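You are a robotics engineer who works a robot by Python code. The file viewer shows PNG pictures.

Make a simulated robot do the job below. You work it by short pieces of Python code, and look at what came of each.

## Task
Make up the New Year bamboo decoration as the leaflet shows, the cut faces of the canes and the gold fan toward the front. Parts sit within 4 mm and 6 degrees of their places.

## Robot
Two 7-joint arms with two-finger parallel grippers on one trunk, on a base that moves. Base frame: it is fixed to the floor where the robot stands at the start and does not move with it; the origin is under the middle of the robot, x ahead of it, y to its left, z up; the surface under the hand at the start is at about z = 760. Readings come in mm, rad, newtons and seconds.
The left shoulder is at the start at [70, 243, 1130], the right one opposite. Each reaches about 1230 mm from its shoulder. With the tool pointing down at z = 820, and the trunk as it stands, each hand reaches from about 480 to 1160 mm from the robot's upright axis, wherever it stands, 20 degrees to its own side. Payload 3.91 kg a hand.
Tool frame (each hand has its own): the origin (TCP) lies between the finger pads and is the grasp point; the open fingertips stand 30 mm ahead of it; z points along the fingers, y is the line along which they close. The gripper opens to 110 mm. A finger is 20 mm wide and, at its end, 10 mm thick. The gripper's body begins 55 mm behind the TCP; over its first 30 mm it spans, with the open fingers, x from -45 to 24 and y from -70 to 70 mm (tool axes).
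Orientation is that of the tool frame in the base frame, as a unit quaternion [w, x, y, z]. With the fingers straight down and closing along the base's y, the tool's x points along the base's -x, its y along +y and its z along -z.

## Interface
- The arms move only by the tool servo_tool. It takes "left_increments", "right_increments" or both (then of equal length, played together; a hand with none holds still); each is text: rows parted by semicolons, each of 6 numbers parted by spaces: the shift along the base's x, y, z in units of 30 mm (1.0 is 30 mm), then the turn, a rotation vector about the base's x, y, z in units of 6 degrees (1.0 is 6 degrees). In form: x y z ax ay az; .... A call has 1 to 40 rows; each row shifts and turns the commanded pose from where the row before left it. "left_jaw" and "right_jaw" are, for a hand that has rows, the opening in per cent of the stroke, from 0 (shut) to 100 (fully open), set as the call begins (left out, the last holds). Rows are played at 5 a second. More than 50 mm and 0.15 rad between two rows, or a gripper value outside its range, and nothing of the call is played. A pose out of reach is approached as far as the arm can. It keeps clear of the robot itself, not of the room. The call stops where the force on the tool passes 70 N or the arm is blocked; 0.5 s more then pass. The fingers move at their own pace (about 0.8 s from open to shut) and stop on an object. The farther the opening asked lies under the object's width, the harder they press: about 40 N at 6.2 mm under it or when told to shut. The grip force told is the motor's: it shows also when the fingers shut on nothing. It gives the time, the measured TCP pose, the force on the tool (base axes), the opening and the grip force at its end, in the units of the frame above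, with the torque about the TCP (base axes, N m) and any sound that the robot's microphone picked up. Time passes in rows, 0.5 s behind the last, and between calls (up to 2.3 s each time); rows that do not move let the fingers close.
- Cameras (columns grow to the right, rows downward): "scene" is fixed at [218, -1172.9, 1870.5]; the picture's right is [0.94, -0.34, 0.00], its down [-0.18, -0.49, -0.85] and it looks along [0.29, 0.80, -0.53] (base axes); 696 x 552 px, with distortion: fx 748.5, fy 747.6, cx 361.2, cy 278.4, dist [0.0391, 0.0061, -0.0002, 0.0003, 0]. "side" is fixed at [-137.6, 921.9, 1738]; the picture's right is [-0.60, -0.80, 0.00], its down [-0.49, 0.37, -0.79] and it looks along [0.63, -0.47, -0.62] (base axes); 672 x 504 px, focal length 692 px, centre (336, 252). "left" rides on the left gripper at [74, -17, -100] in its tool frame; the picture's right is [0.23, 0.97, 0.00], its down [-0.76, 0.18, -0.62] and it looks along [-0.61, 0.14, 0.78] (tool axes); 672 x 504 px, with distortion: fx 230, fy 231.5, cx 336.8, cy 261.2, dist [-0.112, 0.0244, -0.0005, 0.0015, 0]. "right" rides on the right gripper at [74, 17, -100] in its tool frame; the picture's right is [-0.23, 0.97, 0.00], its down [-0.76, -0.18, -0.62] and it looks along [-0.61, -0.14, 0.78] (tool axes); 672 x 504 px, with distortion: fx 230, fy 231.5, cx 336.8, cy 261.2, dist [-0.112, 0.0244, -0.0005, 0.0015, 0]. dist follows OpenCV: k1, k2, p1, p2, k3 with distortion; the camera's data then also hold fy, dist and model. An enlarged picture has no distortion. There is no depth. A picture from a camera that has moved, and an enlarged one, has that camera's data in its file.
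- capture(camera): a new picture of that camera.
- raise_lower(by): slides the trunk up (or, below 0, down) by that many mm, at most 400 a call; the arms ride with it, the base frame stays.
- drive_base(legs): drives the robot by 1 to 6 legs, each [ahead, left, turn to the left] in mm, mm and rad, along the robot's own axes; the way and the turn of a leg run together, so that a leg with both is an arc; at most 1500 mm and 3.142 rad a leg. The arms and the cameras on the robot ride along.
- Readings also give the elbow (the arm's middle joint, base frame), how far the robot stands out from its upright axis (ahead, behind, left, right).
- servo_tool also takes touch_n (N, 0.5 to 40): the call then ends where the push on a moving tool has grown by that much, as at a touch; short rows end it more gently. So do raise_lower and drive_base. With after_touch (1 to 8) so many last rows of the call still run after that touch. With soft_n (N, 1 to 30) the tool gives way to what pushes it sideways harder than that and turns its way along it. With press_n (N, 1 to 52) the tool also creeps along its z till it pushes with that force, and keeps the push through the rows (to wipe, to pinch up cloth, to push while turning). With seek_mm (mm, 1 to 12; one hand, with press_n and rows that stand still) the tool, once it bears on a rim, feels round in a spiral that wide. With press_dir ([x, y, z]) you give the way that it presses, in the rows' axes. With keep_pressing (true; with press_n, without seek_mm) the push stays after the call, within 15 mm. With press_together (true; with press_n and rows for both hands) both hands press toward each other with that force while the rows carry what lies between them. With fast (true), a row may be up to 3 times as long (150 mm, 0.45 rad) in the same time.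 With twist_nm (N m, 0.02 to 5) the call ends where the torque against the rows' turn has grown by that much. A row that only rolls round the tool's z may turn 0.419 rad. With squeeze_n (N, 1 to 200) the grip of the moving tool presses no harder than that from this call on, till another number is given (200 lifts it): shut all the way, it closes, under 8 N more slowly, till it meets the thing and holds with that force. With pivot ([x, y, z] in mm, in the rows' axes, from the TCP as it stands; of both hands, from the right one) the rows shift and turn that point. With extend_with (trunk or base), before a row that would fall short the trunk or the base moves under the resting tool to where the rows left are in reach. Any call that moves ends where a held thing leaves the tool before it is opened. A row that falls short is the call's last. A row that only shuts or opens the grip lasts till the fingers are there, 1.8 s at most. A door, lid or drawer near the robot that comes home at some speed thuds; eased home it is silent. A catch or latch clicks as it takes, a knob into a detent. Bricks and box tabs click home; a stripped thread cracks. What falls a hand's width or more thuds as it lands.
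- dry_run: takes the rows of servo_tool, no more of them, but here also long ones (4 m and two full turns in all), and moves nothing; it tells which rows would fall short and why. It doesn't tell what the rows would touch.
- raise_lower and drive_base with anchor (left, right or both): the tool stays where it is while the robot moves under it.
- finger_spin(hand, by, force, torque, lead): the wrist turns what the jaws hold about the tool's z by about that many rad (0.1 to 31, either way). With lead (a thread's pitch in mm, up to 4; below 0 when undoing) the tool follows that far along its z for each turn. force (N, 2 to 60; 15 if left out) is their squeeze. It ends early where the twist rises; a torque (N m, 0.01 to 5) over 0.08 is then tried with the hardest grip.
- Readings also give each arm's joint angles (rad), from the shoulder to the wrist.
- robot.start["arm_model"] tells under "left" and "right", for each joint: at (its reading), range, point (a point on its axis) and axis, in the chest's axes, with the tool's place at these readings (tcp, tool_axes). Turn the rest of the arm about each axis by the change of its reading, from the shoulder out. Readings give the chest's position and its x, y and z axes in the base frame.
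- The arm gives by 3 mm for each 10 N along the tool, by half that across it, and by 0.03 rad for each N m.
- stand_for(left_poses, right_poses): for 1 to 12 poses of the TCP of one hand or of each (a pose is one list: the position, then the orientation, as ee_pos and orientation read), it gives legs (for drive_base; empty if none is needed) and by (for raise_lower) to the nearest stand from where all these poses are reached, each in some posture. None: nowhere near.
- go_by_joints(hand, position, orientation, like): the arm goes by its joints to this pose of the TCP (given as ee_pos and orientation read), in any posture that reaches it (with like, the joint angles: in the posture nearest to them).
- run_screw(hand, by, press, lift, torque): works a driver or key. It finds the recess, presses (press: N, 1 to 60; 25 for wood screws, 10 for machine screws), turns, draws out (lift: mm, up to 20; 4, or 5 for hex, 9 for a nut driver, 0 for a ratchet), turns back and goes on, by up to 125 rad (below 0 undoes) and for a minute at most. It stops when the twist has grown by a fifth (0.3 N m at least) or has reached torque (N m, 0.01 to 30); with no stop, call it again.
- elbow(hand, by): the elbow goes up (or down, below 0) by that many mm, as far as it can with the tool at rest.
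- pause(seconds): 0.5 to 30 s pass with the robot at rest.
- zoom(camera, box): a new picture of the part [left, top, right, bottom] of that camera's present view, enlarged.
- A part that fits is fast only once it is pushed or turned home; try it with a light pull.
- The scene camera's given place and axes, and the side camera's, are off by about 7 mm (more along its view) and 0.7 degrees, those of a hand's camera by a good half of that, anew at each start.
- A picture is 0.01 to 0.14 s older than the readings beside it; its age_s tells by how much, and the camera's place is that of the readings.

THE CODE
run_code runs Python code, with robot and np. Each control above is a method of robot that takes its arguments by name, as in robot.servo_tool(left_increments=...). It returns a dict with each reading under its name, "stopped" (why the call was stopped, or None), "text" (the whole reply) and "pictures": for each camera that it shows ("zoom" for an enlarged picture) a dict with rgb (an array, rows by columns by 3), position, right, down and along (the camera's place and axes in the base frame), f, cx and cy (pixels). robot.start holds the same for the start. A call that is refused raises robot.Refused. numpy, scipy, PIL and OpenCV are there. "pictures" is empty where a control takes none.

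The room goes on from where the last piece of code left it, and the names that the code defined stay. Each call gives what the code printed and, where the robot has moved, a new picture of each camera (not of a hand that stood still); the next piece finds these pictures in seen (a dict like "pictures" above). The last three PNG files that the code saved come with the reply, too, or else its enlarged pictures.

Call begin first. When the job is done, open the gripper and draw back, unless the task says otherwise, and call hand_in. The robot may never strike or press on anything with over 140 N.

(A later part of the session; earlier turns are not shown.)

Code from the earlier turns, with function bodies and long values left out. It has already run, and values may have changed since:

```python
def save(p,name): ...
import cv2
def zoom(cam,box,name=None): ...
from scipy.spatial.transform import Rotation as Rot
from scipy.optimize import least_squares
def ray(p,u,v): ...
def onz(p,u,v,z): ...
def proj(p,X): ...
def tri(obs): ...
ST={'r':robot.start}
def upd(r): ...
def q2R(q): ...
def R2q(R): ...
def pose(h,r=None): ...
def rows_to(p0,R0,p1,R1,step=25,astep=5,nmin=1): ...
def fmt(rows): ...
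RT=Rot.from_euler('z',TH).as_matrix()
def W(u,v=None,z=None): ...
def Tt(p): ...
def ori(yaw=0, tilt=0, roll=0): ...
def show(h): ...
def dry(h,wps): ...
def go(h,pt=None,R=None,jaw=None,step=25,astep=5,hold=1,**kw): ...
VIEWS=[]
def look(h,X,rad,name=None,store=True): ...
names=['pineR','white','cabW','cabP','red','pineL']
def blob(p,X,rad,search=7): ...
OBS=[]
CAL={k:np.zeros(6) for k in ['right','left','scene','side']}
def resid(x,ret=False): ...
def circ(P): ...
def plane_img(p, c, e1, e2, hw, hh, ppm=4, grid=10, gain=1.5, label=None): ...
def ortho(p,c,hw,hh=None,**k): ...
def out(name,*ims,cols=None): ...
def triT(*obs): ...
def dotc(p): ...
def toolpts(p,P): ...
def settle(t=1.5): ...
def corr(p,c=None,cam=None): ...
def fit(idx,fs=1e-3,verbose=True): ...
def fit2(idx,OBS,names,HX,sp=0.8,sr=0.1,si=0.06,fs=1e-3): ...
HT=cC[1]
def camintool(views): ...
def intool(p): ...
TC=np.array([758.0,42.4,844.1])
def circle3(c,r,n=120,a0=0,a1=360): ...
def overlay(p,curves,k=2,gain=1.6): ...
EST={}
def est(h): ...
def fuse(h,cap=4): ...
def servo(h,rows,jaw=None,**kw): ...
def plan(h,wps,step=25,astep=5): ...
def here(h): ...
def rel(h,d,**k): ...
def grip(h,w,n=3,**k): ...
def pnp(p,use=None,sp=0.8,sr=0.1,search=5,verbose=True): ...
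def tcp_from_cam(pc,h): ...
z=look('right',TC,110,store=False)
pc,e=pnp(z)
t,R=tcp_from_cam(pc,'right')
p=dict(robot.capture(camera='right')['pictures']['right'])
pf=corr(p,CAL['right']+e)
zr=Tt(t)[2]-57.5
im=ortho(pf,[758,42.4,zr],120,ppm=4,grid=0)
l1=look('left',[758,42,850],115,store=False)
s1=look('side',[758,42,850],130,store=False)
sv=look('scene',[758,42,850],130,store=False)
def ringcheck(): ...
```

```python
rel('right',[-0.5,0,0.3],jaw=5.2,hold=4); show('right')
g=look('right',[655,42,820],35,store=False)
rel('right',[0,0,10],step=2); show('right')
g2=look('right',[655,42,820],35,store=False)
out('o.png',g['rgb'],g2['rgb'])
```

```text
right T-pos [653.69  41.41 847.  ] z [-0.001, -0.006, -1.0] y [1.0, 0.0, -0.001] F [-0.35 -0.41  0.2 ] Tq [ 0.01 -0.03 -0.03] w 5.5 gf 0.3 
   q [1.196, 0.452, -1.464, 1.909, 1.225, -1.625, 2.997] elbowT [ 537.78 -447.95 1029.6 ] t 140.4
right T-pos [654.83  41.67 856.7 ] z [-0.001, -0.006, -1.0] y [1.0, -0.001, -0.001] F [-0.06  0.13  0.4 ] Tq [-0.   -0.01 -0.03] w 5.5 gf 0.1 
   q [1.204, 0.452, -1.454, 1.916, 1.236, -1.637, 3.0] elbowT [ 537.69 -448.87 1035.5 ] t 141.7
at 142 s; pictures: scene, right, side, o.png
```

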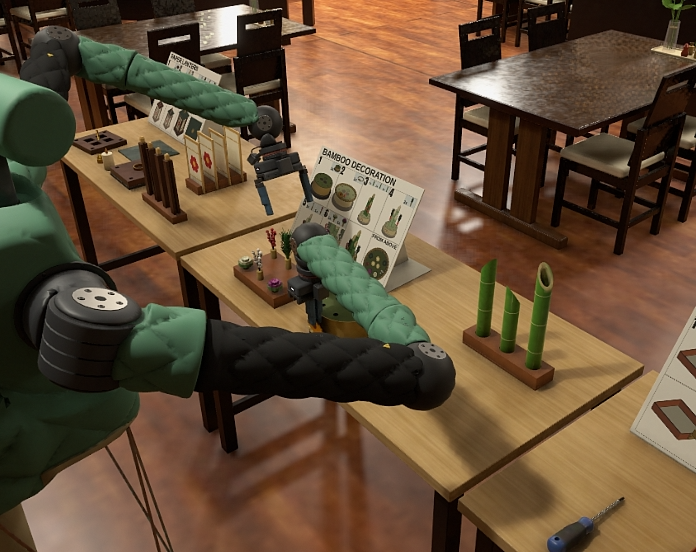

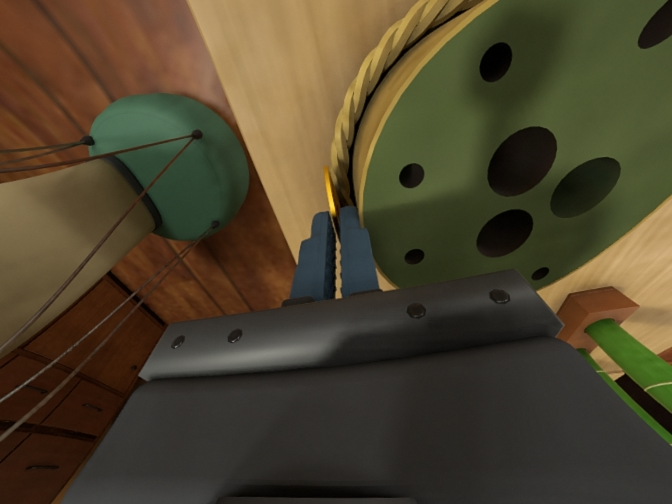

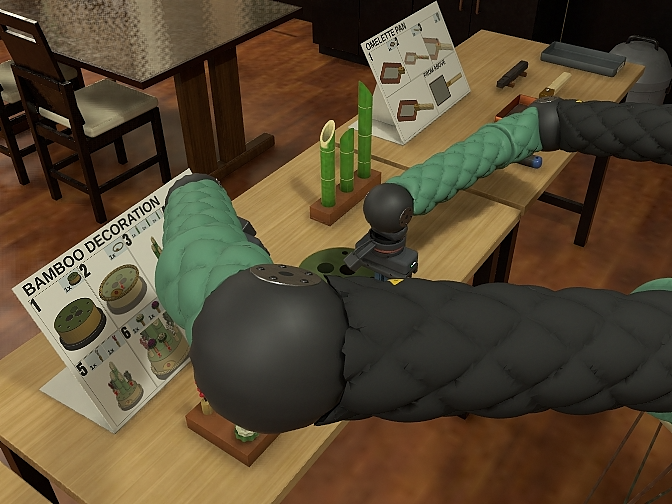

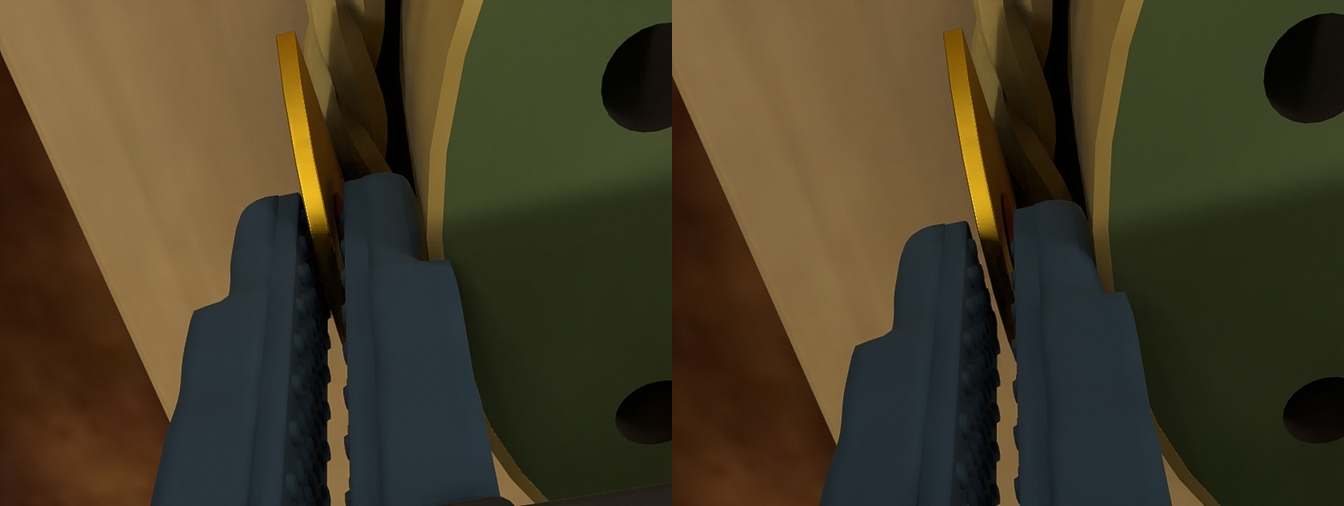

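```python
rel('right',[0,0,25],step=3); rel('right',[0,0,70],step=15)
go('right',[680,30,950],ori(0,5),jaw=110); settle(1); show('right')
z=look('right',[740,42,820],120,store=False); pc,e=pnp(z)
out('o.png',overlay(pc,[circle3(TC,90),circle3([758,42.4,791],98.5),np.array([[653.5,42.4+y,816.5] for y in np.linspace(-31.5,31.5,21)]),np.array([[653.5,42.4,z_] for z_ in np.linspace(799,836,15)])]))
print(dry('right',[([860,-100,1100],ori(0,10)),([900,-280,1100],ori(0,10))]))
```

```text
right T-pos [679.14  28.81 950.2 ] z [0.081, -0.001, -0.997] y [-0.0, 1.0, -0.001] F [-0.44 -0.07  0.5 ] Tq [0.01 0.03 0.  ] w 110.0 gf 0.0 
   q [1.361, 0.483, -1.463, 1.951, 1.312, -1.634, 1.44] elbowT [ 551.52 -464.53 1113.9 ] t 151.4
pnp 8 e [ 0.14 -0.25  0.16 -0.06  0.03 -0.01] rms 0.05
every row is in reach
at 151 s; pictures: scene, right, side, o.png
```

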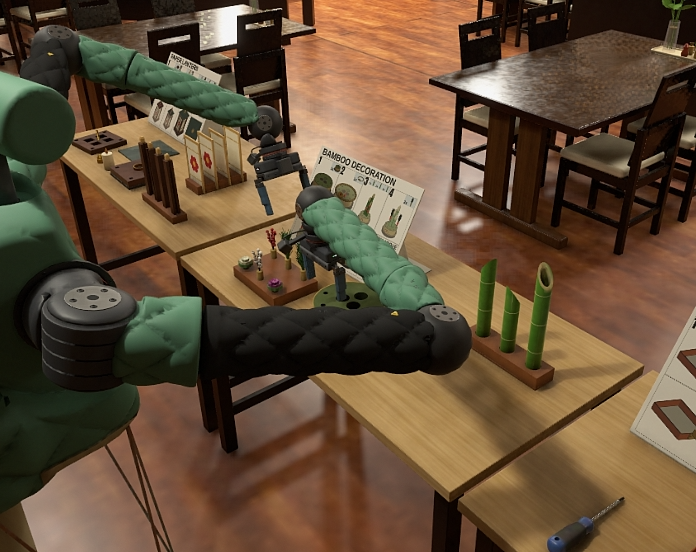

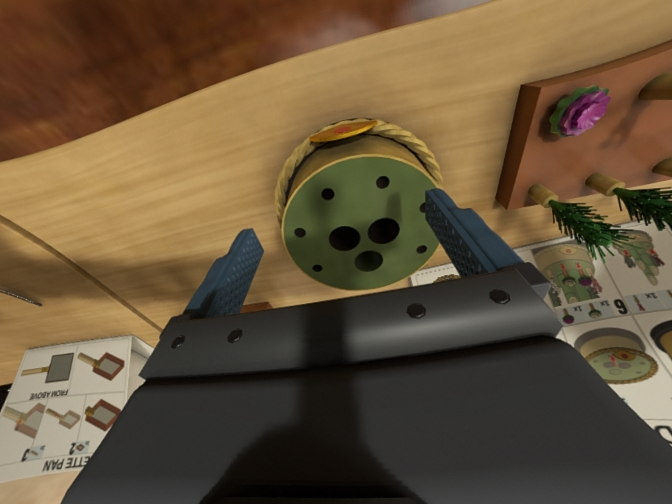

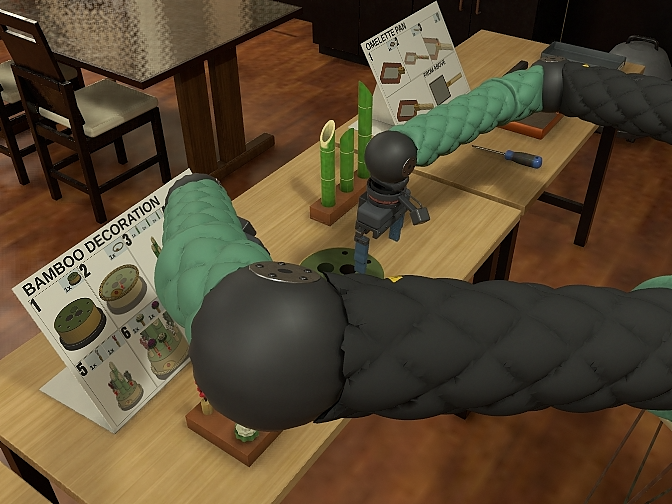

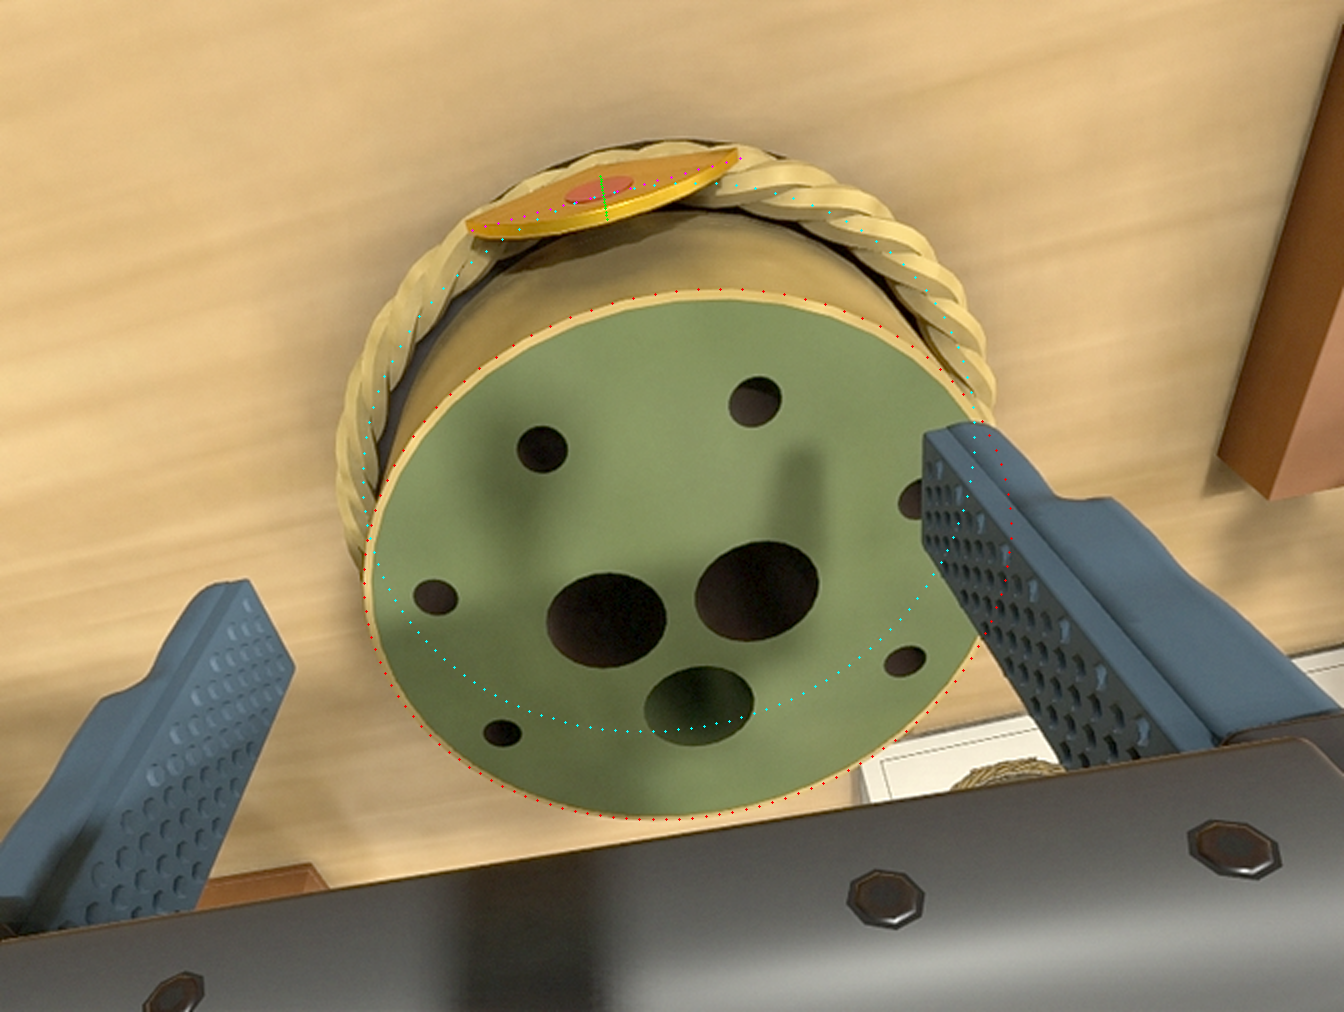

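```python
CV=[]
CC=np.array([995,-275,920.])
go('right',[760,-120,1050],ori(0,30))
for pt,R in [([800,-275,1020],ori(0,65)),([880,-130,1090],ori(-45,40)),([960,-275,1120],ori(0,10)),([900,-400,1120],ori(45,30))]:
    d=dry('right',[(pt,R)])
    if 'every row' not in d: print(d); continue
    go('right',pt,R); settle(1); show('right')
    CV.append(look('right',CC,150,store=False))
out('o.png',*[c_['rgb'] for c_ in CV],cols=2)
```

```text
right T-pos [ 798.4  -276.25 1021.2 ] z [0.907, 0.004, -0.421] y [-0.005, 1.0, -0.002] F [ 0.09  0.29 -0.1 ] Tq [-0.03 -0.   -0.01] w 110.0 gf 0.1 
   q [1.307, 1.066, -1.48, 2.155, 0.274, -1.105, 1.398] elbowT [ 351.18 -697.84 1135.5 ] t 157.1
right T-pos [ 879.51 -130.61 1089.3 ] z [0.457, -0.455, -0.764] y [0.707, 0.707, 0.002] F [ 0.48 -0.15 -0.5 ] Tq [-0.01 -0.05 -0.01] w 110.0 gf 0.1 
   q [1.466, 0.525, -1.377, 1.71, 0.798, -1.923, 1.773] elbowT [ 550.98 -487.17 1170.5 ] t 161.0
right T-pos [ 959.27 -277.35 1120.9 ] z [0.172, 0.001, -0.985] y [-0.002, 1.0, 0.001] F [-0.06 -0.51  0.7 ] Tq [-0.03  0.03 -0.01] w 110.0 gf 0.2 
   q [1.48, 0.663, -1.222, 1.375, 1.326, -1.696, 0.653] elbowT [ 513.43 -552.03 1188.  ] t 165.4
right T-pos [ 901.32 -400.66 1119.6 ] z [0.35, 0.357, -0.866] y [-0.707, 0.708, 0.007] F [-0.03 -0.41  0.2 ] Tq [-0.    0.03  0.01] w 110.0 gf 0.0 
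   q [1.314, 0.976, -1.047, 1.566, 1.553, -1.363, -0.255] elbowT [ 391.88 -674.92 1149.4 ] t 169.7
at 170 s; pictures: scene, right, side, o.png
```

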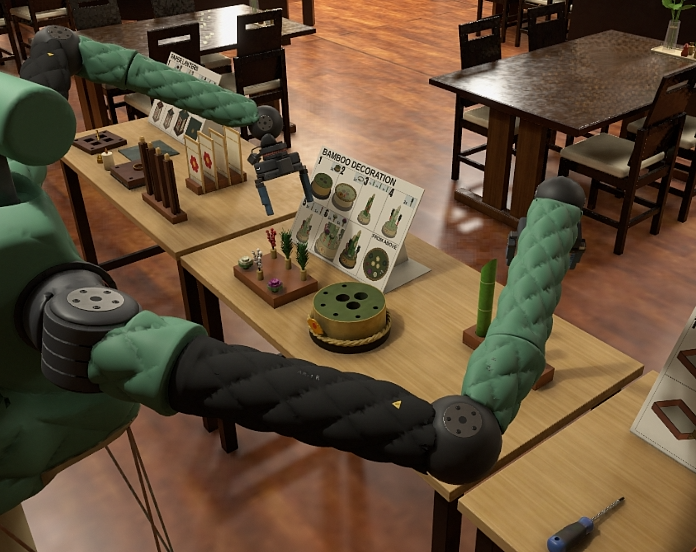

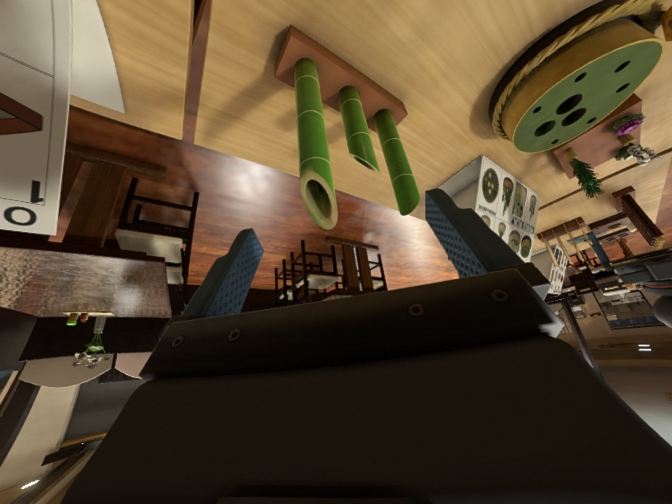

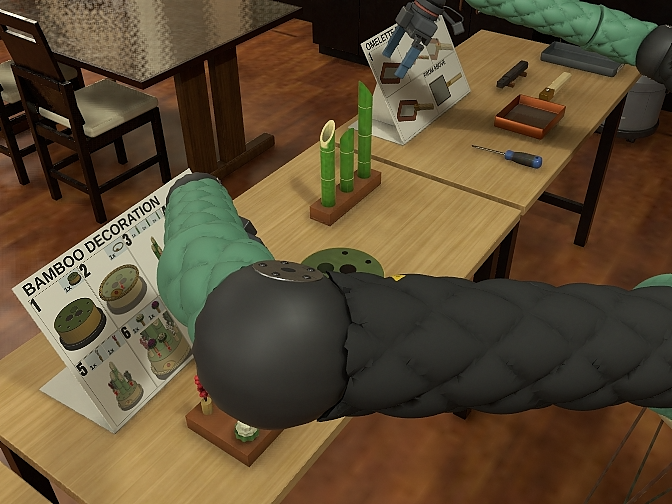

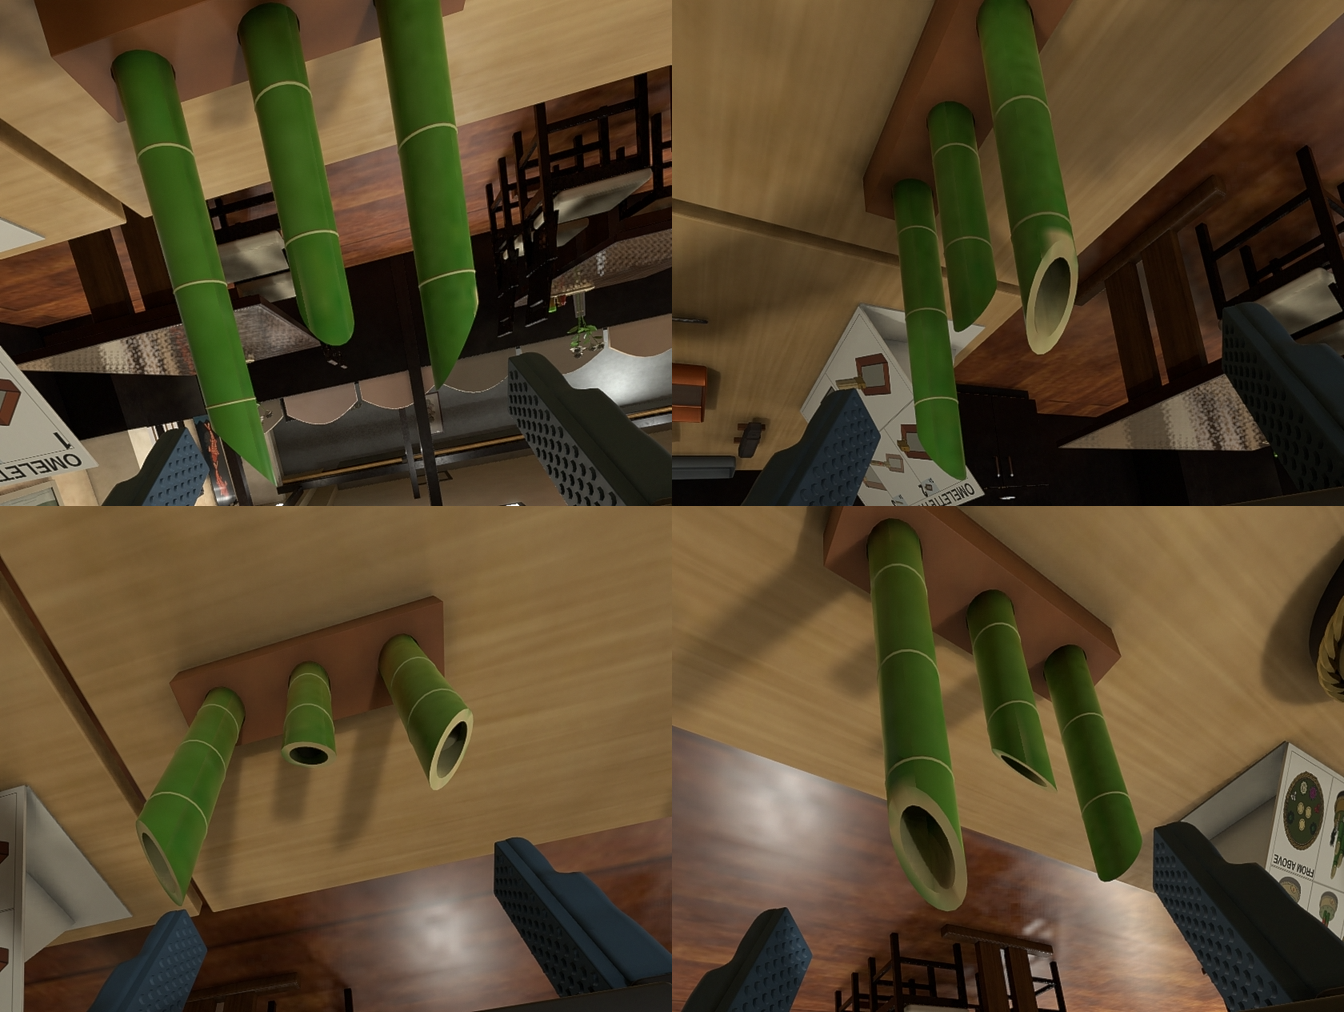

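```python
A,B,C,D=CV
print('tall tip',triT((A,276,486),(B,962-672,479),(C,179,905-506),(D,955-672,910-506)))
print('short tip',triT((A,337,346),(B,958-672,331),(D,1056-672,790-506)))
print('med tip',triT((A,438,389),(B,1038-672,354),(C,436,790-506),(D,1106-672,881-506)))
print('med low',triT((A,477,300),(B,1064-672,236),(C,468,710-506)))
print('tall low',triT((A,211,418),(C,139,820-506),(D,903-672,786-506)))
print('rack corner',triT((C,171,683-506),(A,50,57)),triT((C,442,604-506),(D,1113-672,630-506)))
out('o.png',ortho(corr(C),[995,-275,795],60,130,ppm=4) if False else ortho(corr(C),[995,-275,795],130,60,ppm=5))
```

```text
tall tip (array([ 973.73, -350.95, 1056.17]), array([1.5, 1.3, 3.6, 1.9]))
short tip (array([ 948.81, -282.97,  971.72]), array([1. , 1.3, 1.9]))
med tip (array([ 969.56, -226.51, 1009.98]), array([2.4, 4.5, 4.1, 1.7]))
med low (array([ 962.41, -193.82,  960.01]), array([1.2, 3.6, 3.9]))
tall low (array([ 959.28, -379.35,  999.59]), array([2.4, 2.9, 3.2]))
rack corner (array([ 936.73, -402.02,  796.04]), array([0.4, 0.4])) (array([ 943.15, -164.1 ,  749.2 ]), array([2.6, 2.6]))
at 170 s; pictures: o.png
```

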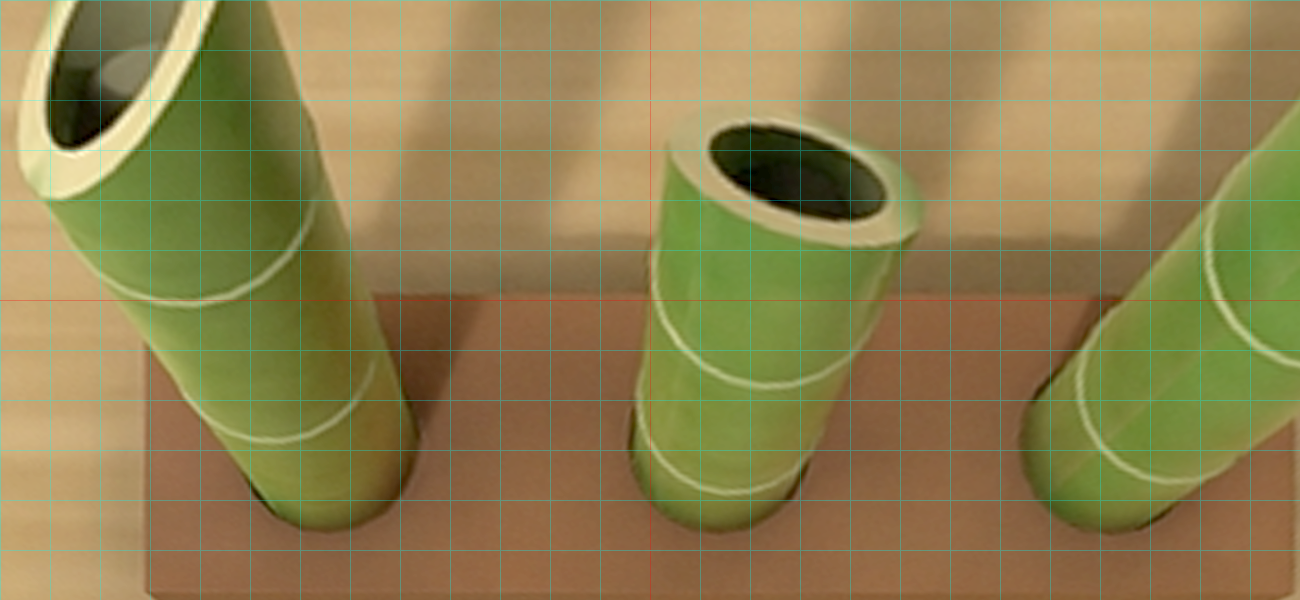

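```python
from scipy.ndimage import map_coordinates, gaussian_filter
def cane_curves(m,camT,R=16.0,ri=11.0,s=1.6,zlow=None,n=48):
    # m: cx,cy,zc,phi(deg),lean_u,lean_v(deg) ; returns function list of (kind,param)
    c=np.array(m[:3]); Rm=Rot.from_rotvec(np.radians([-m[5],m[4],0])).as_matrix()@Rot.from_euler('z',m[3],degrees=True).as_matrix()
    return c,Rm
def cane_pts(m,spec,R,ri,s):
    c,Rm=cane_curves(m,None)
    k,a,h=spec[:,0],spec[:,1],spec[:,2]
    a=a-np.radians(m[3])*(k==2)
    r=np.where(k==1,ri,R); x=r*np.cos(a); y=r*np.sin(a); z=np.where(k==2,h,-s*x)
    return c+np.c_[x,y,z]@Rm.T
def cane_spec(m,p,R,ri,s,hlo,hhi=-32):
    c,Rm=cane_curves(m,None); cam=(Tt(p['position'])-c)@Rm
    nrm=np.array([s,0,1.]); vis=cam@nrm/np.linalg.norm(cam)/np.linalg.norm(nrm)
    sp=[]; az=np.arctan2(cam[1],cam[0]); dd=np.hypot(cam[0],cam[1]); half=np.arccos(min(1,R/dd))
    for a in np.linspace(0,2*np.pi,48,endpoint=False):
        near=np.cos(a-az)>np.cos(half)+0.05
        if vis>0.12:
            sp.append((1,a,0))
            if not (np.cos(a)>0.8): sp.append((0,a,0))
        elif vis<0 and near: sp.append((0,a,0))
    for h in np.linspace(hlo,hhi,10):
        for sg in(-1,1): sp.append((2,az+sg*half+np.radians(m[3]),h))
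    return np.array(sp)
def edge_search(p,uv,nrm,w):
    im=p.setdefault('_sm',gaussian_filter(np.sqrt(p['rgb'].astype(float)),(0.8,0.8,0)))
    ts=np.arange(-w,w+0.01,0.25); P=uv[:,None,:]+ts[None,:,None]*nrm[:,None,:]
    vals=np.stack([map_coordinates(im[...,k],[P[...,1],P[...,0]],order=1,mode='nearest') for k in range(3)],-1)
    g=np.linalg.norm(vals[:,4:]-vals[:,:-4],axis=-1); tt=ts[2:-2]
    j=np.argmax(g*np.exp(-0.5*(tt/(w*0.9))**2),1); gm=g[np.arange(len(j)),j]
    ok=(gm>0.35)&(j>0)&(j<len(tt)-1)&(uv[:,0]>w)&(uv[:,1]>w)&(uv[:,0]<im.shape[1]-w)&(uv[:,1]<im.shape[0]-w)
    return uv+tt[j][:,None]*nrm,ok
def fit_cane(m,views,shape=(16,11,1.6),free_shape=False,hlo=-110,ws=(5,3,2,1.2,1.0),lean_sd=1.0,view_sd=0.0,hhi=-32):
    x=np.r_[m,shape,np.zeros(3*len(views))].astype(float); x0=x.copy()
    for w in ws:
        D=[]
        for i,p in enumerate(views):
            sp=cane_spec(x[:6],p,*x[6:9],hlo,hhi); off=x[9+3*i:12+3*i]
            X=cane_pts(x[:6],sp,*x[6:9])+off; sp2=sp.copy(); sp2[:,1]+=0.01*(sp[:,0]<2); sp2[:,2]+=0.1
            uv=proj(p,X@RT.T); t=proj(p,(cane_pts(x[:6],sp2,*x[6:9])+off)@RT.T)-uv; t/=np.linalg.norm(t,axis=1)[:,None]
            nr=np.c_[-t[:,1],t[:,0]]; ppm=p['f']/((W(x[:3])-p['position'])@p['along'])
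            e,ok=edge_search(p,uv,nr,max(3,w*ppm)); D.append((p,sp[ok],e[ok],nr[ok],ppm))
        def res(x):
            r=[((proj(p,(cane_pts(x[:6],sp,*x[6:9])+x[9+3*i:12+3*i])@RT.T)-e)*nr).sum(1)/ppm/0.2 for i,(p,sp,e,nr,ppm) in enumerate(D)]
            return np.concatenate(r+[x[4:6]/lean_sd,(x[6:9]-x0[6:9])/(np.array([2,2,.3]) if free_shape else 1e-3),x[9:]/max(view_sd,1e-3)])
        def rres(x):
            r=res(x); n=sum(len(d[1]) for d in D); r[:n]=np.sign(r[:n])*np.sqrt(2*np.log1p(r[:n]**2/2)); return r
        s_=least_squares(rres,x,x_scale='jac'); x=s_.x
    n=sum(len(d[1]) for d in D); r=res(x)[:n]*0.2
    print('  fit',x[:9],'n',n,'med',np.median(np.abs(r)).round(2),'offs',x[9:].round(1) if view_sd else '')
    return x
def cane_overlay(p,x,i=None,half=45,size=400):
    sp=cane_spec(x[:6],p,*x[6:9],-60); X=cane_pts(x[:6],sp,*x[6:9])+(x[9+3*i:12+3*i] if i is not None else 0)
    c=proj(p,W(x[:3]))[0]; ppm=p['f']/((W(x[:3])-p['position'])@p['along']); k=size/(2*half*ppm)
    Mx=np.array([[k,0,size/2-k*c[0]],[0,k,size/2-k*c[1]]]); im=cv2.warpAffine(p['rgb'],Mx,(size,size),flags=cv2.INTER_CUBIC)
    im=np.clip(255*(im/255.)**0.7*1.2,0,255).astype(np.uint8)
    for u,v in proj(p,X@RT.T): cv2.circle(im,(int(round(k*(u-c[0])+size/2)),int(round(k*(v-c[1])+size/2))),1,(255,0,0),-1)
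    return im
CVc=[corr(v) for v in CV]
init=dict(med=[966,-210.5,985,105,0,0],short=[966,-288.5,945,-18,0,0],tall=[966,-366.5,1029,-115,0,0])
CM={}; ims=[]
for n,m in init.items():
    print(n); CM[n]=fit_cane(m,CVc,free_shape=True,view_sd=0.7); ims+=[cane_overlay(p,CM[n],i,size=340) for i,p in enumerate(CVc)]
out('o.png',*ims,cols=4)
```

```text
med
  fit [ 966.64 -209.82  985.22   80.39   -0.04    0.07   16.8    11.76    1.49] n 292 med 0.13 offs [-0.1  0.1 -0.7 -0.9  0.3  1.   0.  -1.1  0.4  0.9  0.8 -0.7]
short
  fit [ 966.37 -288.18  945.9   -20.22    0.17    0.14   16.63   11.55    1.5 ] n 280 med 0.16 offs [ 0.6  0.6 -0.6 -0.2 -0.1 -0.4 -0.5 -0.7  1.   0.   0.1  0. ]
tall
  fit [ 966.43 -365.95 1030.4  -110.35   -0.04    0.06   16.88   11.82    1.5 ] n 287 med 0.12 offs [ 0.4  1.1 -0.7 -0.3 -0.2 -0.  -0.1 -1.1  0.5  0.   0.2  0.2]
at 170 s; pictures: o.png
```

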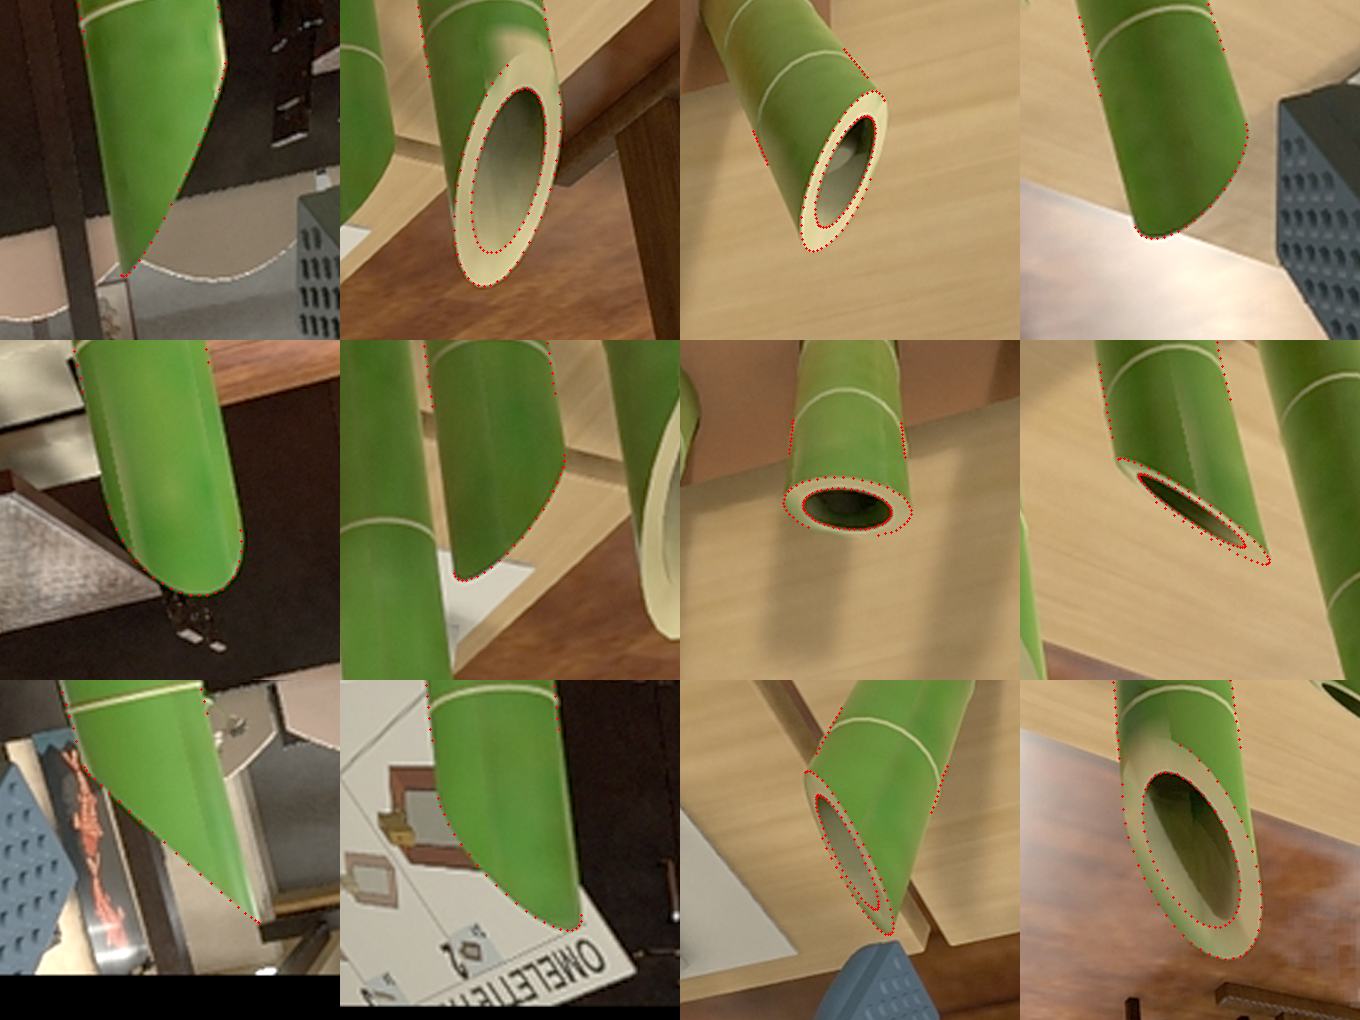

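```python
upd(robot.raise_lower(by=110)); settle(1); EST.clear(); show('right'); show('left')
MED=np.array([966.6,-209.8,985.3]); SHO=np.array([966.4,-288.2,945.9]); TAL=np.array([966.4,-366,1030.4])
print('med',dry('right',[([930,-210,1150],ori(0)),([966,-210,1100],ori(-99.5)),([966,-210,962],None),([966,-210,1090],None),([754,64,1090],ori(0)),([754,64,990],None)]))
for ps in (-70,-90,-110):
  for ta in (30,40):
    print('short',ps,ta,dry('right',[([930,-210,1150],ori(0)),([966,-200,1050],ori(ps,ta)),([966,-278,925],None),([966,-278,1040],None),([860,-150,1060],ori(0,ta)),([780,-60,1060],ori(ps+200,ta)),([754,11,1030],None),([754,11,953],None)]))
```

```text
right T-pos [ 900.96 -399.49 1229.6 ] z [0.35, 0.357, -0.866] y [-0.707, 0.708, 0.007] F [ 0.   -0.63  0.5 ] Tq [0.01 0.01 0.  ] w 110.0 gf 0.2 
   q [1.326, 0.979, -1.059, 1.567, 1.56, -1.361, -0.253] elbowT [ 389.96 -675.98 1258.9 ] t 172.6
left T-pos [ 758.6   297.51 1139.7 ] z [-0.001, -0.425, -0.905] y [1.0, -0.002, 0.0] F [-0.28 -0.22  0.9 ] Tq [-0.03 -0.01  0.01] w 109.9 gf 0.1 
   q [-0.958, 2.215, 0.745, 1.84, 2.257, -0.929, -1.065] elbowT [ 369.72  658.56 1495.  ] t 172.6
med every row is in reach
short -70 30 every row is in reach
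short -70 40 every row is in reach
short -90 30 every row is in reach
short -90 40 every row is in reach
short -110 30 every row is in reach
short -110 40 every row is in reach
at 173 s; pictures: scene, right, left, side
```

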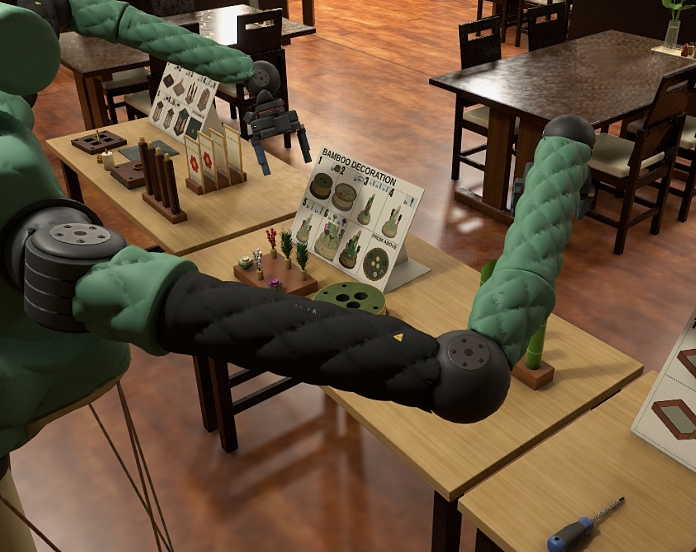

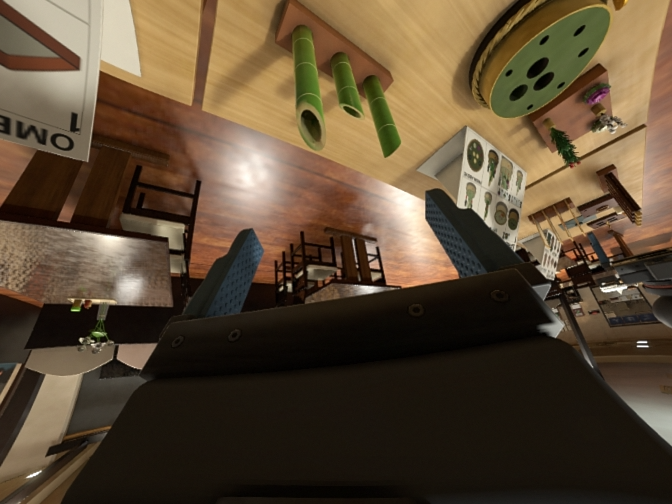

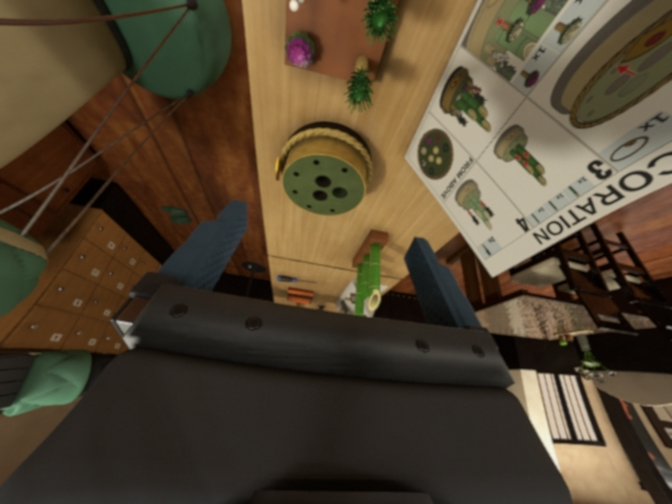

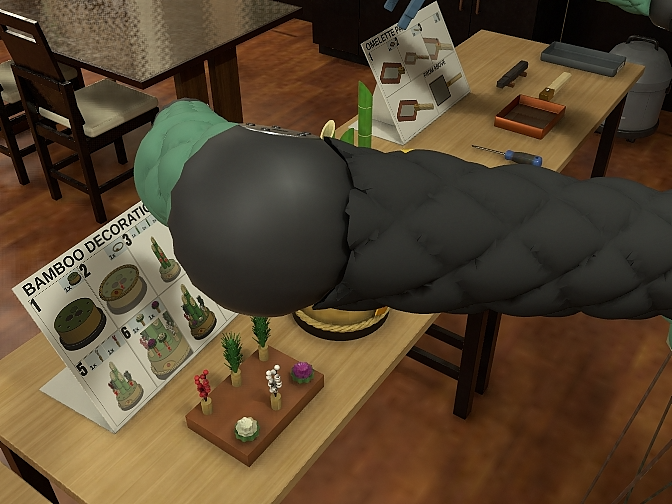

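```python
nL=len(VIEWS)
go('left',[760,120,1080],ori(-60,10))
vs=[([760,60,940],ori(-90,0)),([760,50,930],ori(-130,0)),([750,110,940],ori(-70,30)),([760,50,930],ori(-45,0)),([760,60,930],ori(0,0)),([690,55,925],ori(0,35)),([750,30,935],ori(45,5)),([760,40,940],ori(80,0)),([790,55,960],ori(0,-15))]
for i,(pt,R) in enumerate(vs):
    d=dry('left',[(pt,R)])
    if 'every row' not in d: print(i,d); continue
    go('left',pt,R); settle(1.2)
    z=look('left',TC,90); print(i,Tt(z['tcp'][0]),ST['r']['left_joint angles'])
for i in range(nL,len(VIEWS)):
    p=VIEWS[i]; k=0
    for n in names:
        b_=blob(corr(p),W(HT[n]),6.3,search=9)
        if b_: OBS.append((i,n,b_[0])); k+=1
    print(i,k,end='; ')
HW={n:W(HT[n]) for n in names}
cL=fit2(range(nL,len(VIEWS)),OBS,names,HW,sp=0.7,sr=0.07)
FZL=zoom('left',[180,170,480,330]); FZL['cam']='left'; FZL['tcp']=pose('left')
out('o.png',cv2.resize(np.clip(FZL['rgb']*1.6,0,255).astype(np.uint8),None,fx=2,fy=2,interpolation=cv2.INTER_CUBIC))
```

```text
0 left hand would fall short: row 1, 2, 3 (row 1: joint 1, 2 at its end (1 is at the shoulder); short by 29.0 mm and 0.105 rad; another posture of the arm reaches the last pose; with extend_with the robot looks for a place from which the rows are in reach)
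1 left hand would fall short: row 1, 2, 3, 4, 5 (row 1: joint 1, 2 at its end (1 is at the shoulder); short by 11.0 mm and 0.07 rad; another posture of the arm reaches the last pose; with extend_with the robot looks for a place from which the rows are in reach)
2 left hand would fall short: row 2, 3 (row 2: joint 1, 2 at its end (1 is at the shoulder); short by 11.0 mm and 0.035 rad; another posture of the arm reaches the last pose; with extend_with the robot looks for a place from which the rows are in reach)
3 left hand would fall short: row 1, 2, 3 (row 1: joint 1, 2 at its end (1 is at the shoulder); short by 34.0 mm and 0.07 rad; another posture of the arm reaches the last pose; with extend_with the robot looks for a place from which the rows are in reach)
4 left hand would fall short: row 1, 2, 3, 4, 5 (row 1: joint 1, 2 at its end (1 is at the shoulder); short by 9.0 mm and 0.052 rad; another posture of the arm reaches the last pose; with extend_with the robot looks for a place from which the rows are in reach)
5 left hand would fall short: row 2, 3, 4, 5 (row 2: joint 1, 2 at its end (1 is at the shoulder); short by 13.0 mm and 0.07 rad; another posture of the arm reaches the last pose; with extend_with the robot looks for a place from which the rows are in reach)
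6 left hand would fall short: row 2, 3, 4, 5, 6, 7, 8 (row 2: joint 1, 2 at its end (1 is at the shoulder); short by 20.0 mm and 0.209 rad; another posture of the arm reaches the last pose; with extend_with the robot looks for a place from which the rows are in reach)
7 left hand would fall short: row 2, 3, 4, 5, 6, 7, 8, 9, 10 (row 2: joint 1, 2 at its end (1 is at the shoulder); short by 9.0 mm and 0.122 rad; another posture of the arm reaches the last pose; with extend_with the robot looks for a place from which the rows are in reach)
8 left hand would fall short: row 1, 2, 3, 4, 5 (row 1: joint 1, 2 at its end (1 is at the shoulder); short by 13.0 mm and 0.105 rad; another posture of the arm reaches the last pose; with extend_with the robot looks for a place from which the rows are in reach)
Traceback (most recent call last):
  File "code36", line 17, in <module>
    cL=fit2(range(nL,len(VIEWS)),OBS,names,HW,sp=0.7,sr=0.07)
  File "code18", line 16, in fit2
    s=least_squares(res,np.r_[np.zeros(7),842,np.concatenate([HX[n][:2] for n in names]),np.zeros(6*nv)])
  File "code18", line 13, in res
    r=np.vstack(r)
ValueError: need at least one array to concatenate
at 176 s; pictures: scene, left, side
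```

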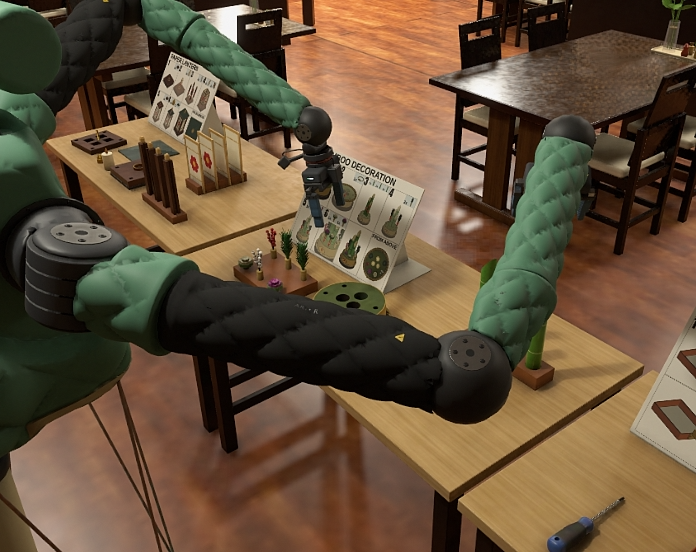

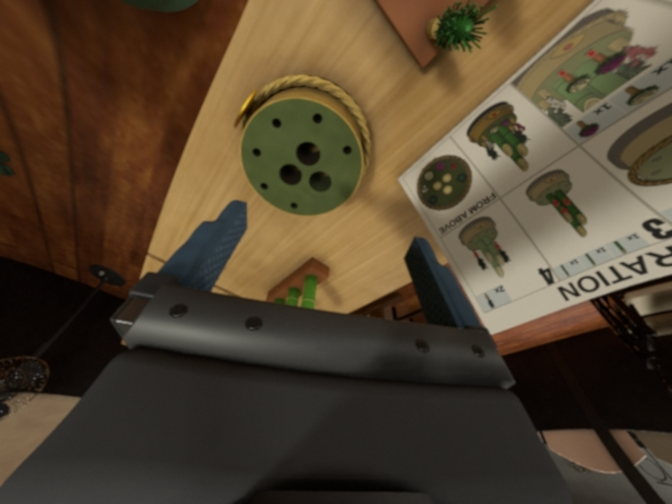

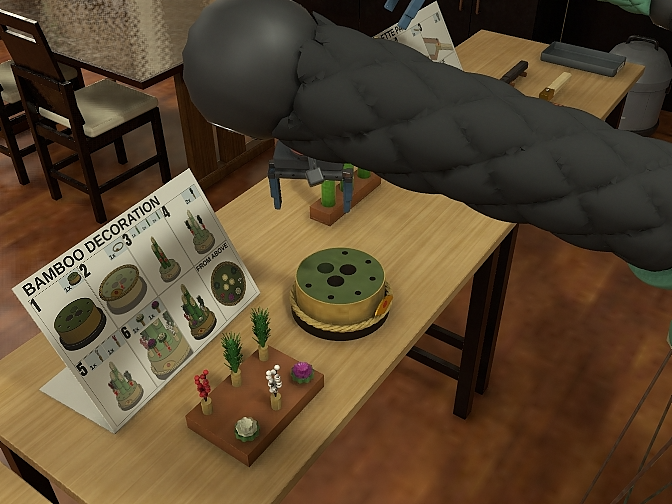

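```python
show('left')
sT=look('side',[758,42,830],120,store=False); sP=look('side',[720,360,830],150,store=False); cP=look('scene',[720,360,830],150,store=False)
out('o.png',sT['rgb'],sP['rgb'],cP['rgb'],cols=2)
go('left',[650,350,1230],ori(0,0)); show('left')
r=upd(robot.go_by_joints(hand='left',position=W([650,350,1200]).tolist(),orientation=R2q(ori(0,0)),like=[1.3,0.9,-1.3,2.0,1.4,-1.6,-1.0 if False else 1.0]))
EST.pop('left',None); settle(1); show('left')
```

```text
left T-pos [ 762.19  121.65 1077.  ] z [0.086, -0.144, -0.986] y [0.869, 0.496, 0.003] F [-0.35 -0.41 -0.7 ] Tq [-0.01  0.    0.02] w 109.9 gf 0.0 
   q [-1.087, 2.548, 0.834, 1.892, 1.833, -0.867, 0.037] elbowT [ 495.29  519.72 1515.5 ] t 175.5
left T-pos [ 652.05  351.06 1232.8 ] z [0.007, 0.003, -1.0] y [0.002, 1.0, 0.003] F [ 1.1   1.11 -0.4 ] Tq [-0.    0.02  0.  ] w 109.9 gf 0.1 
   q [-0.576, 2.203, 0.55, 2.091, 1.969, -1.211, 0.799] elbowT [ 282.53  664.67 1585.1 ] t 179.2
left T-pos [ 649.61  351.33 1200.  ] z [-0.001, -0.004, -1.0] y [0.002, 1.0, -0.004] F [ 0.6   0.23 -0.3 ] Tq [ 0.   -0.02  0.03] w 109.9 gf 0.0 
   q [1.541, 1.178, -1.388, 2.103, 1.637, -1.703, 0.932] elbowT [ 313.25  728.28 1324.2 ] t 188.8
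at 189 s; pictures: scene, left, side, o.png
```

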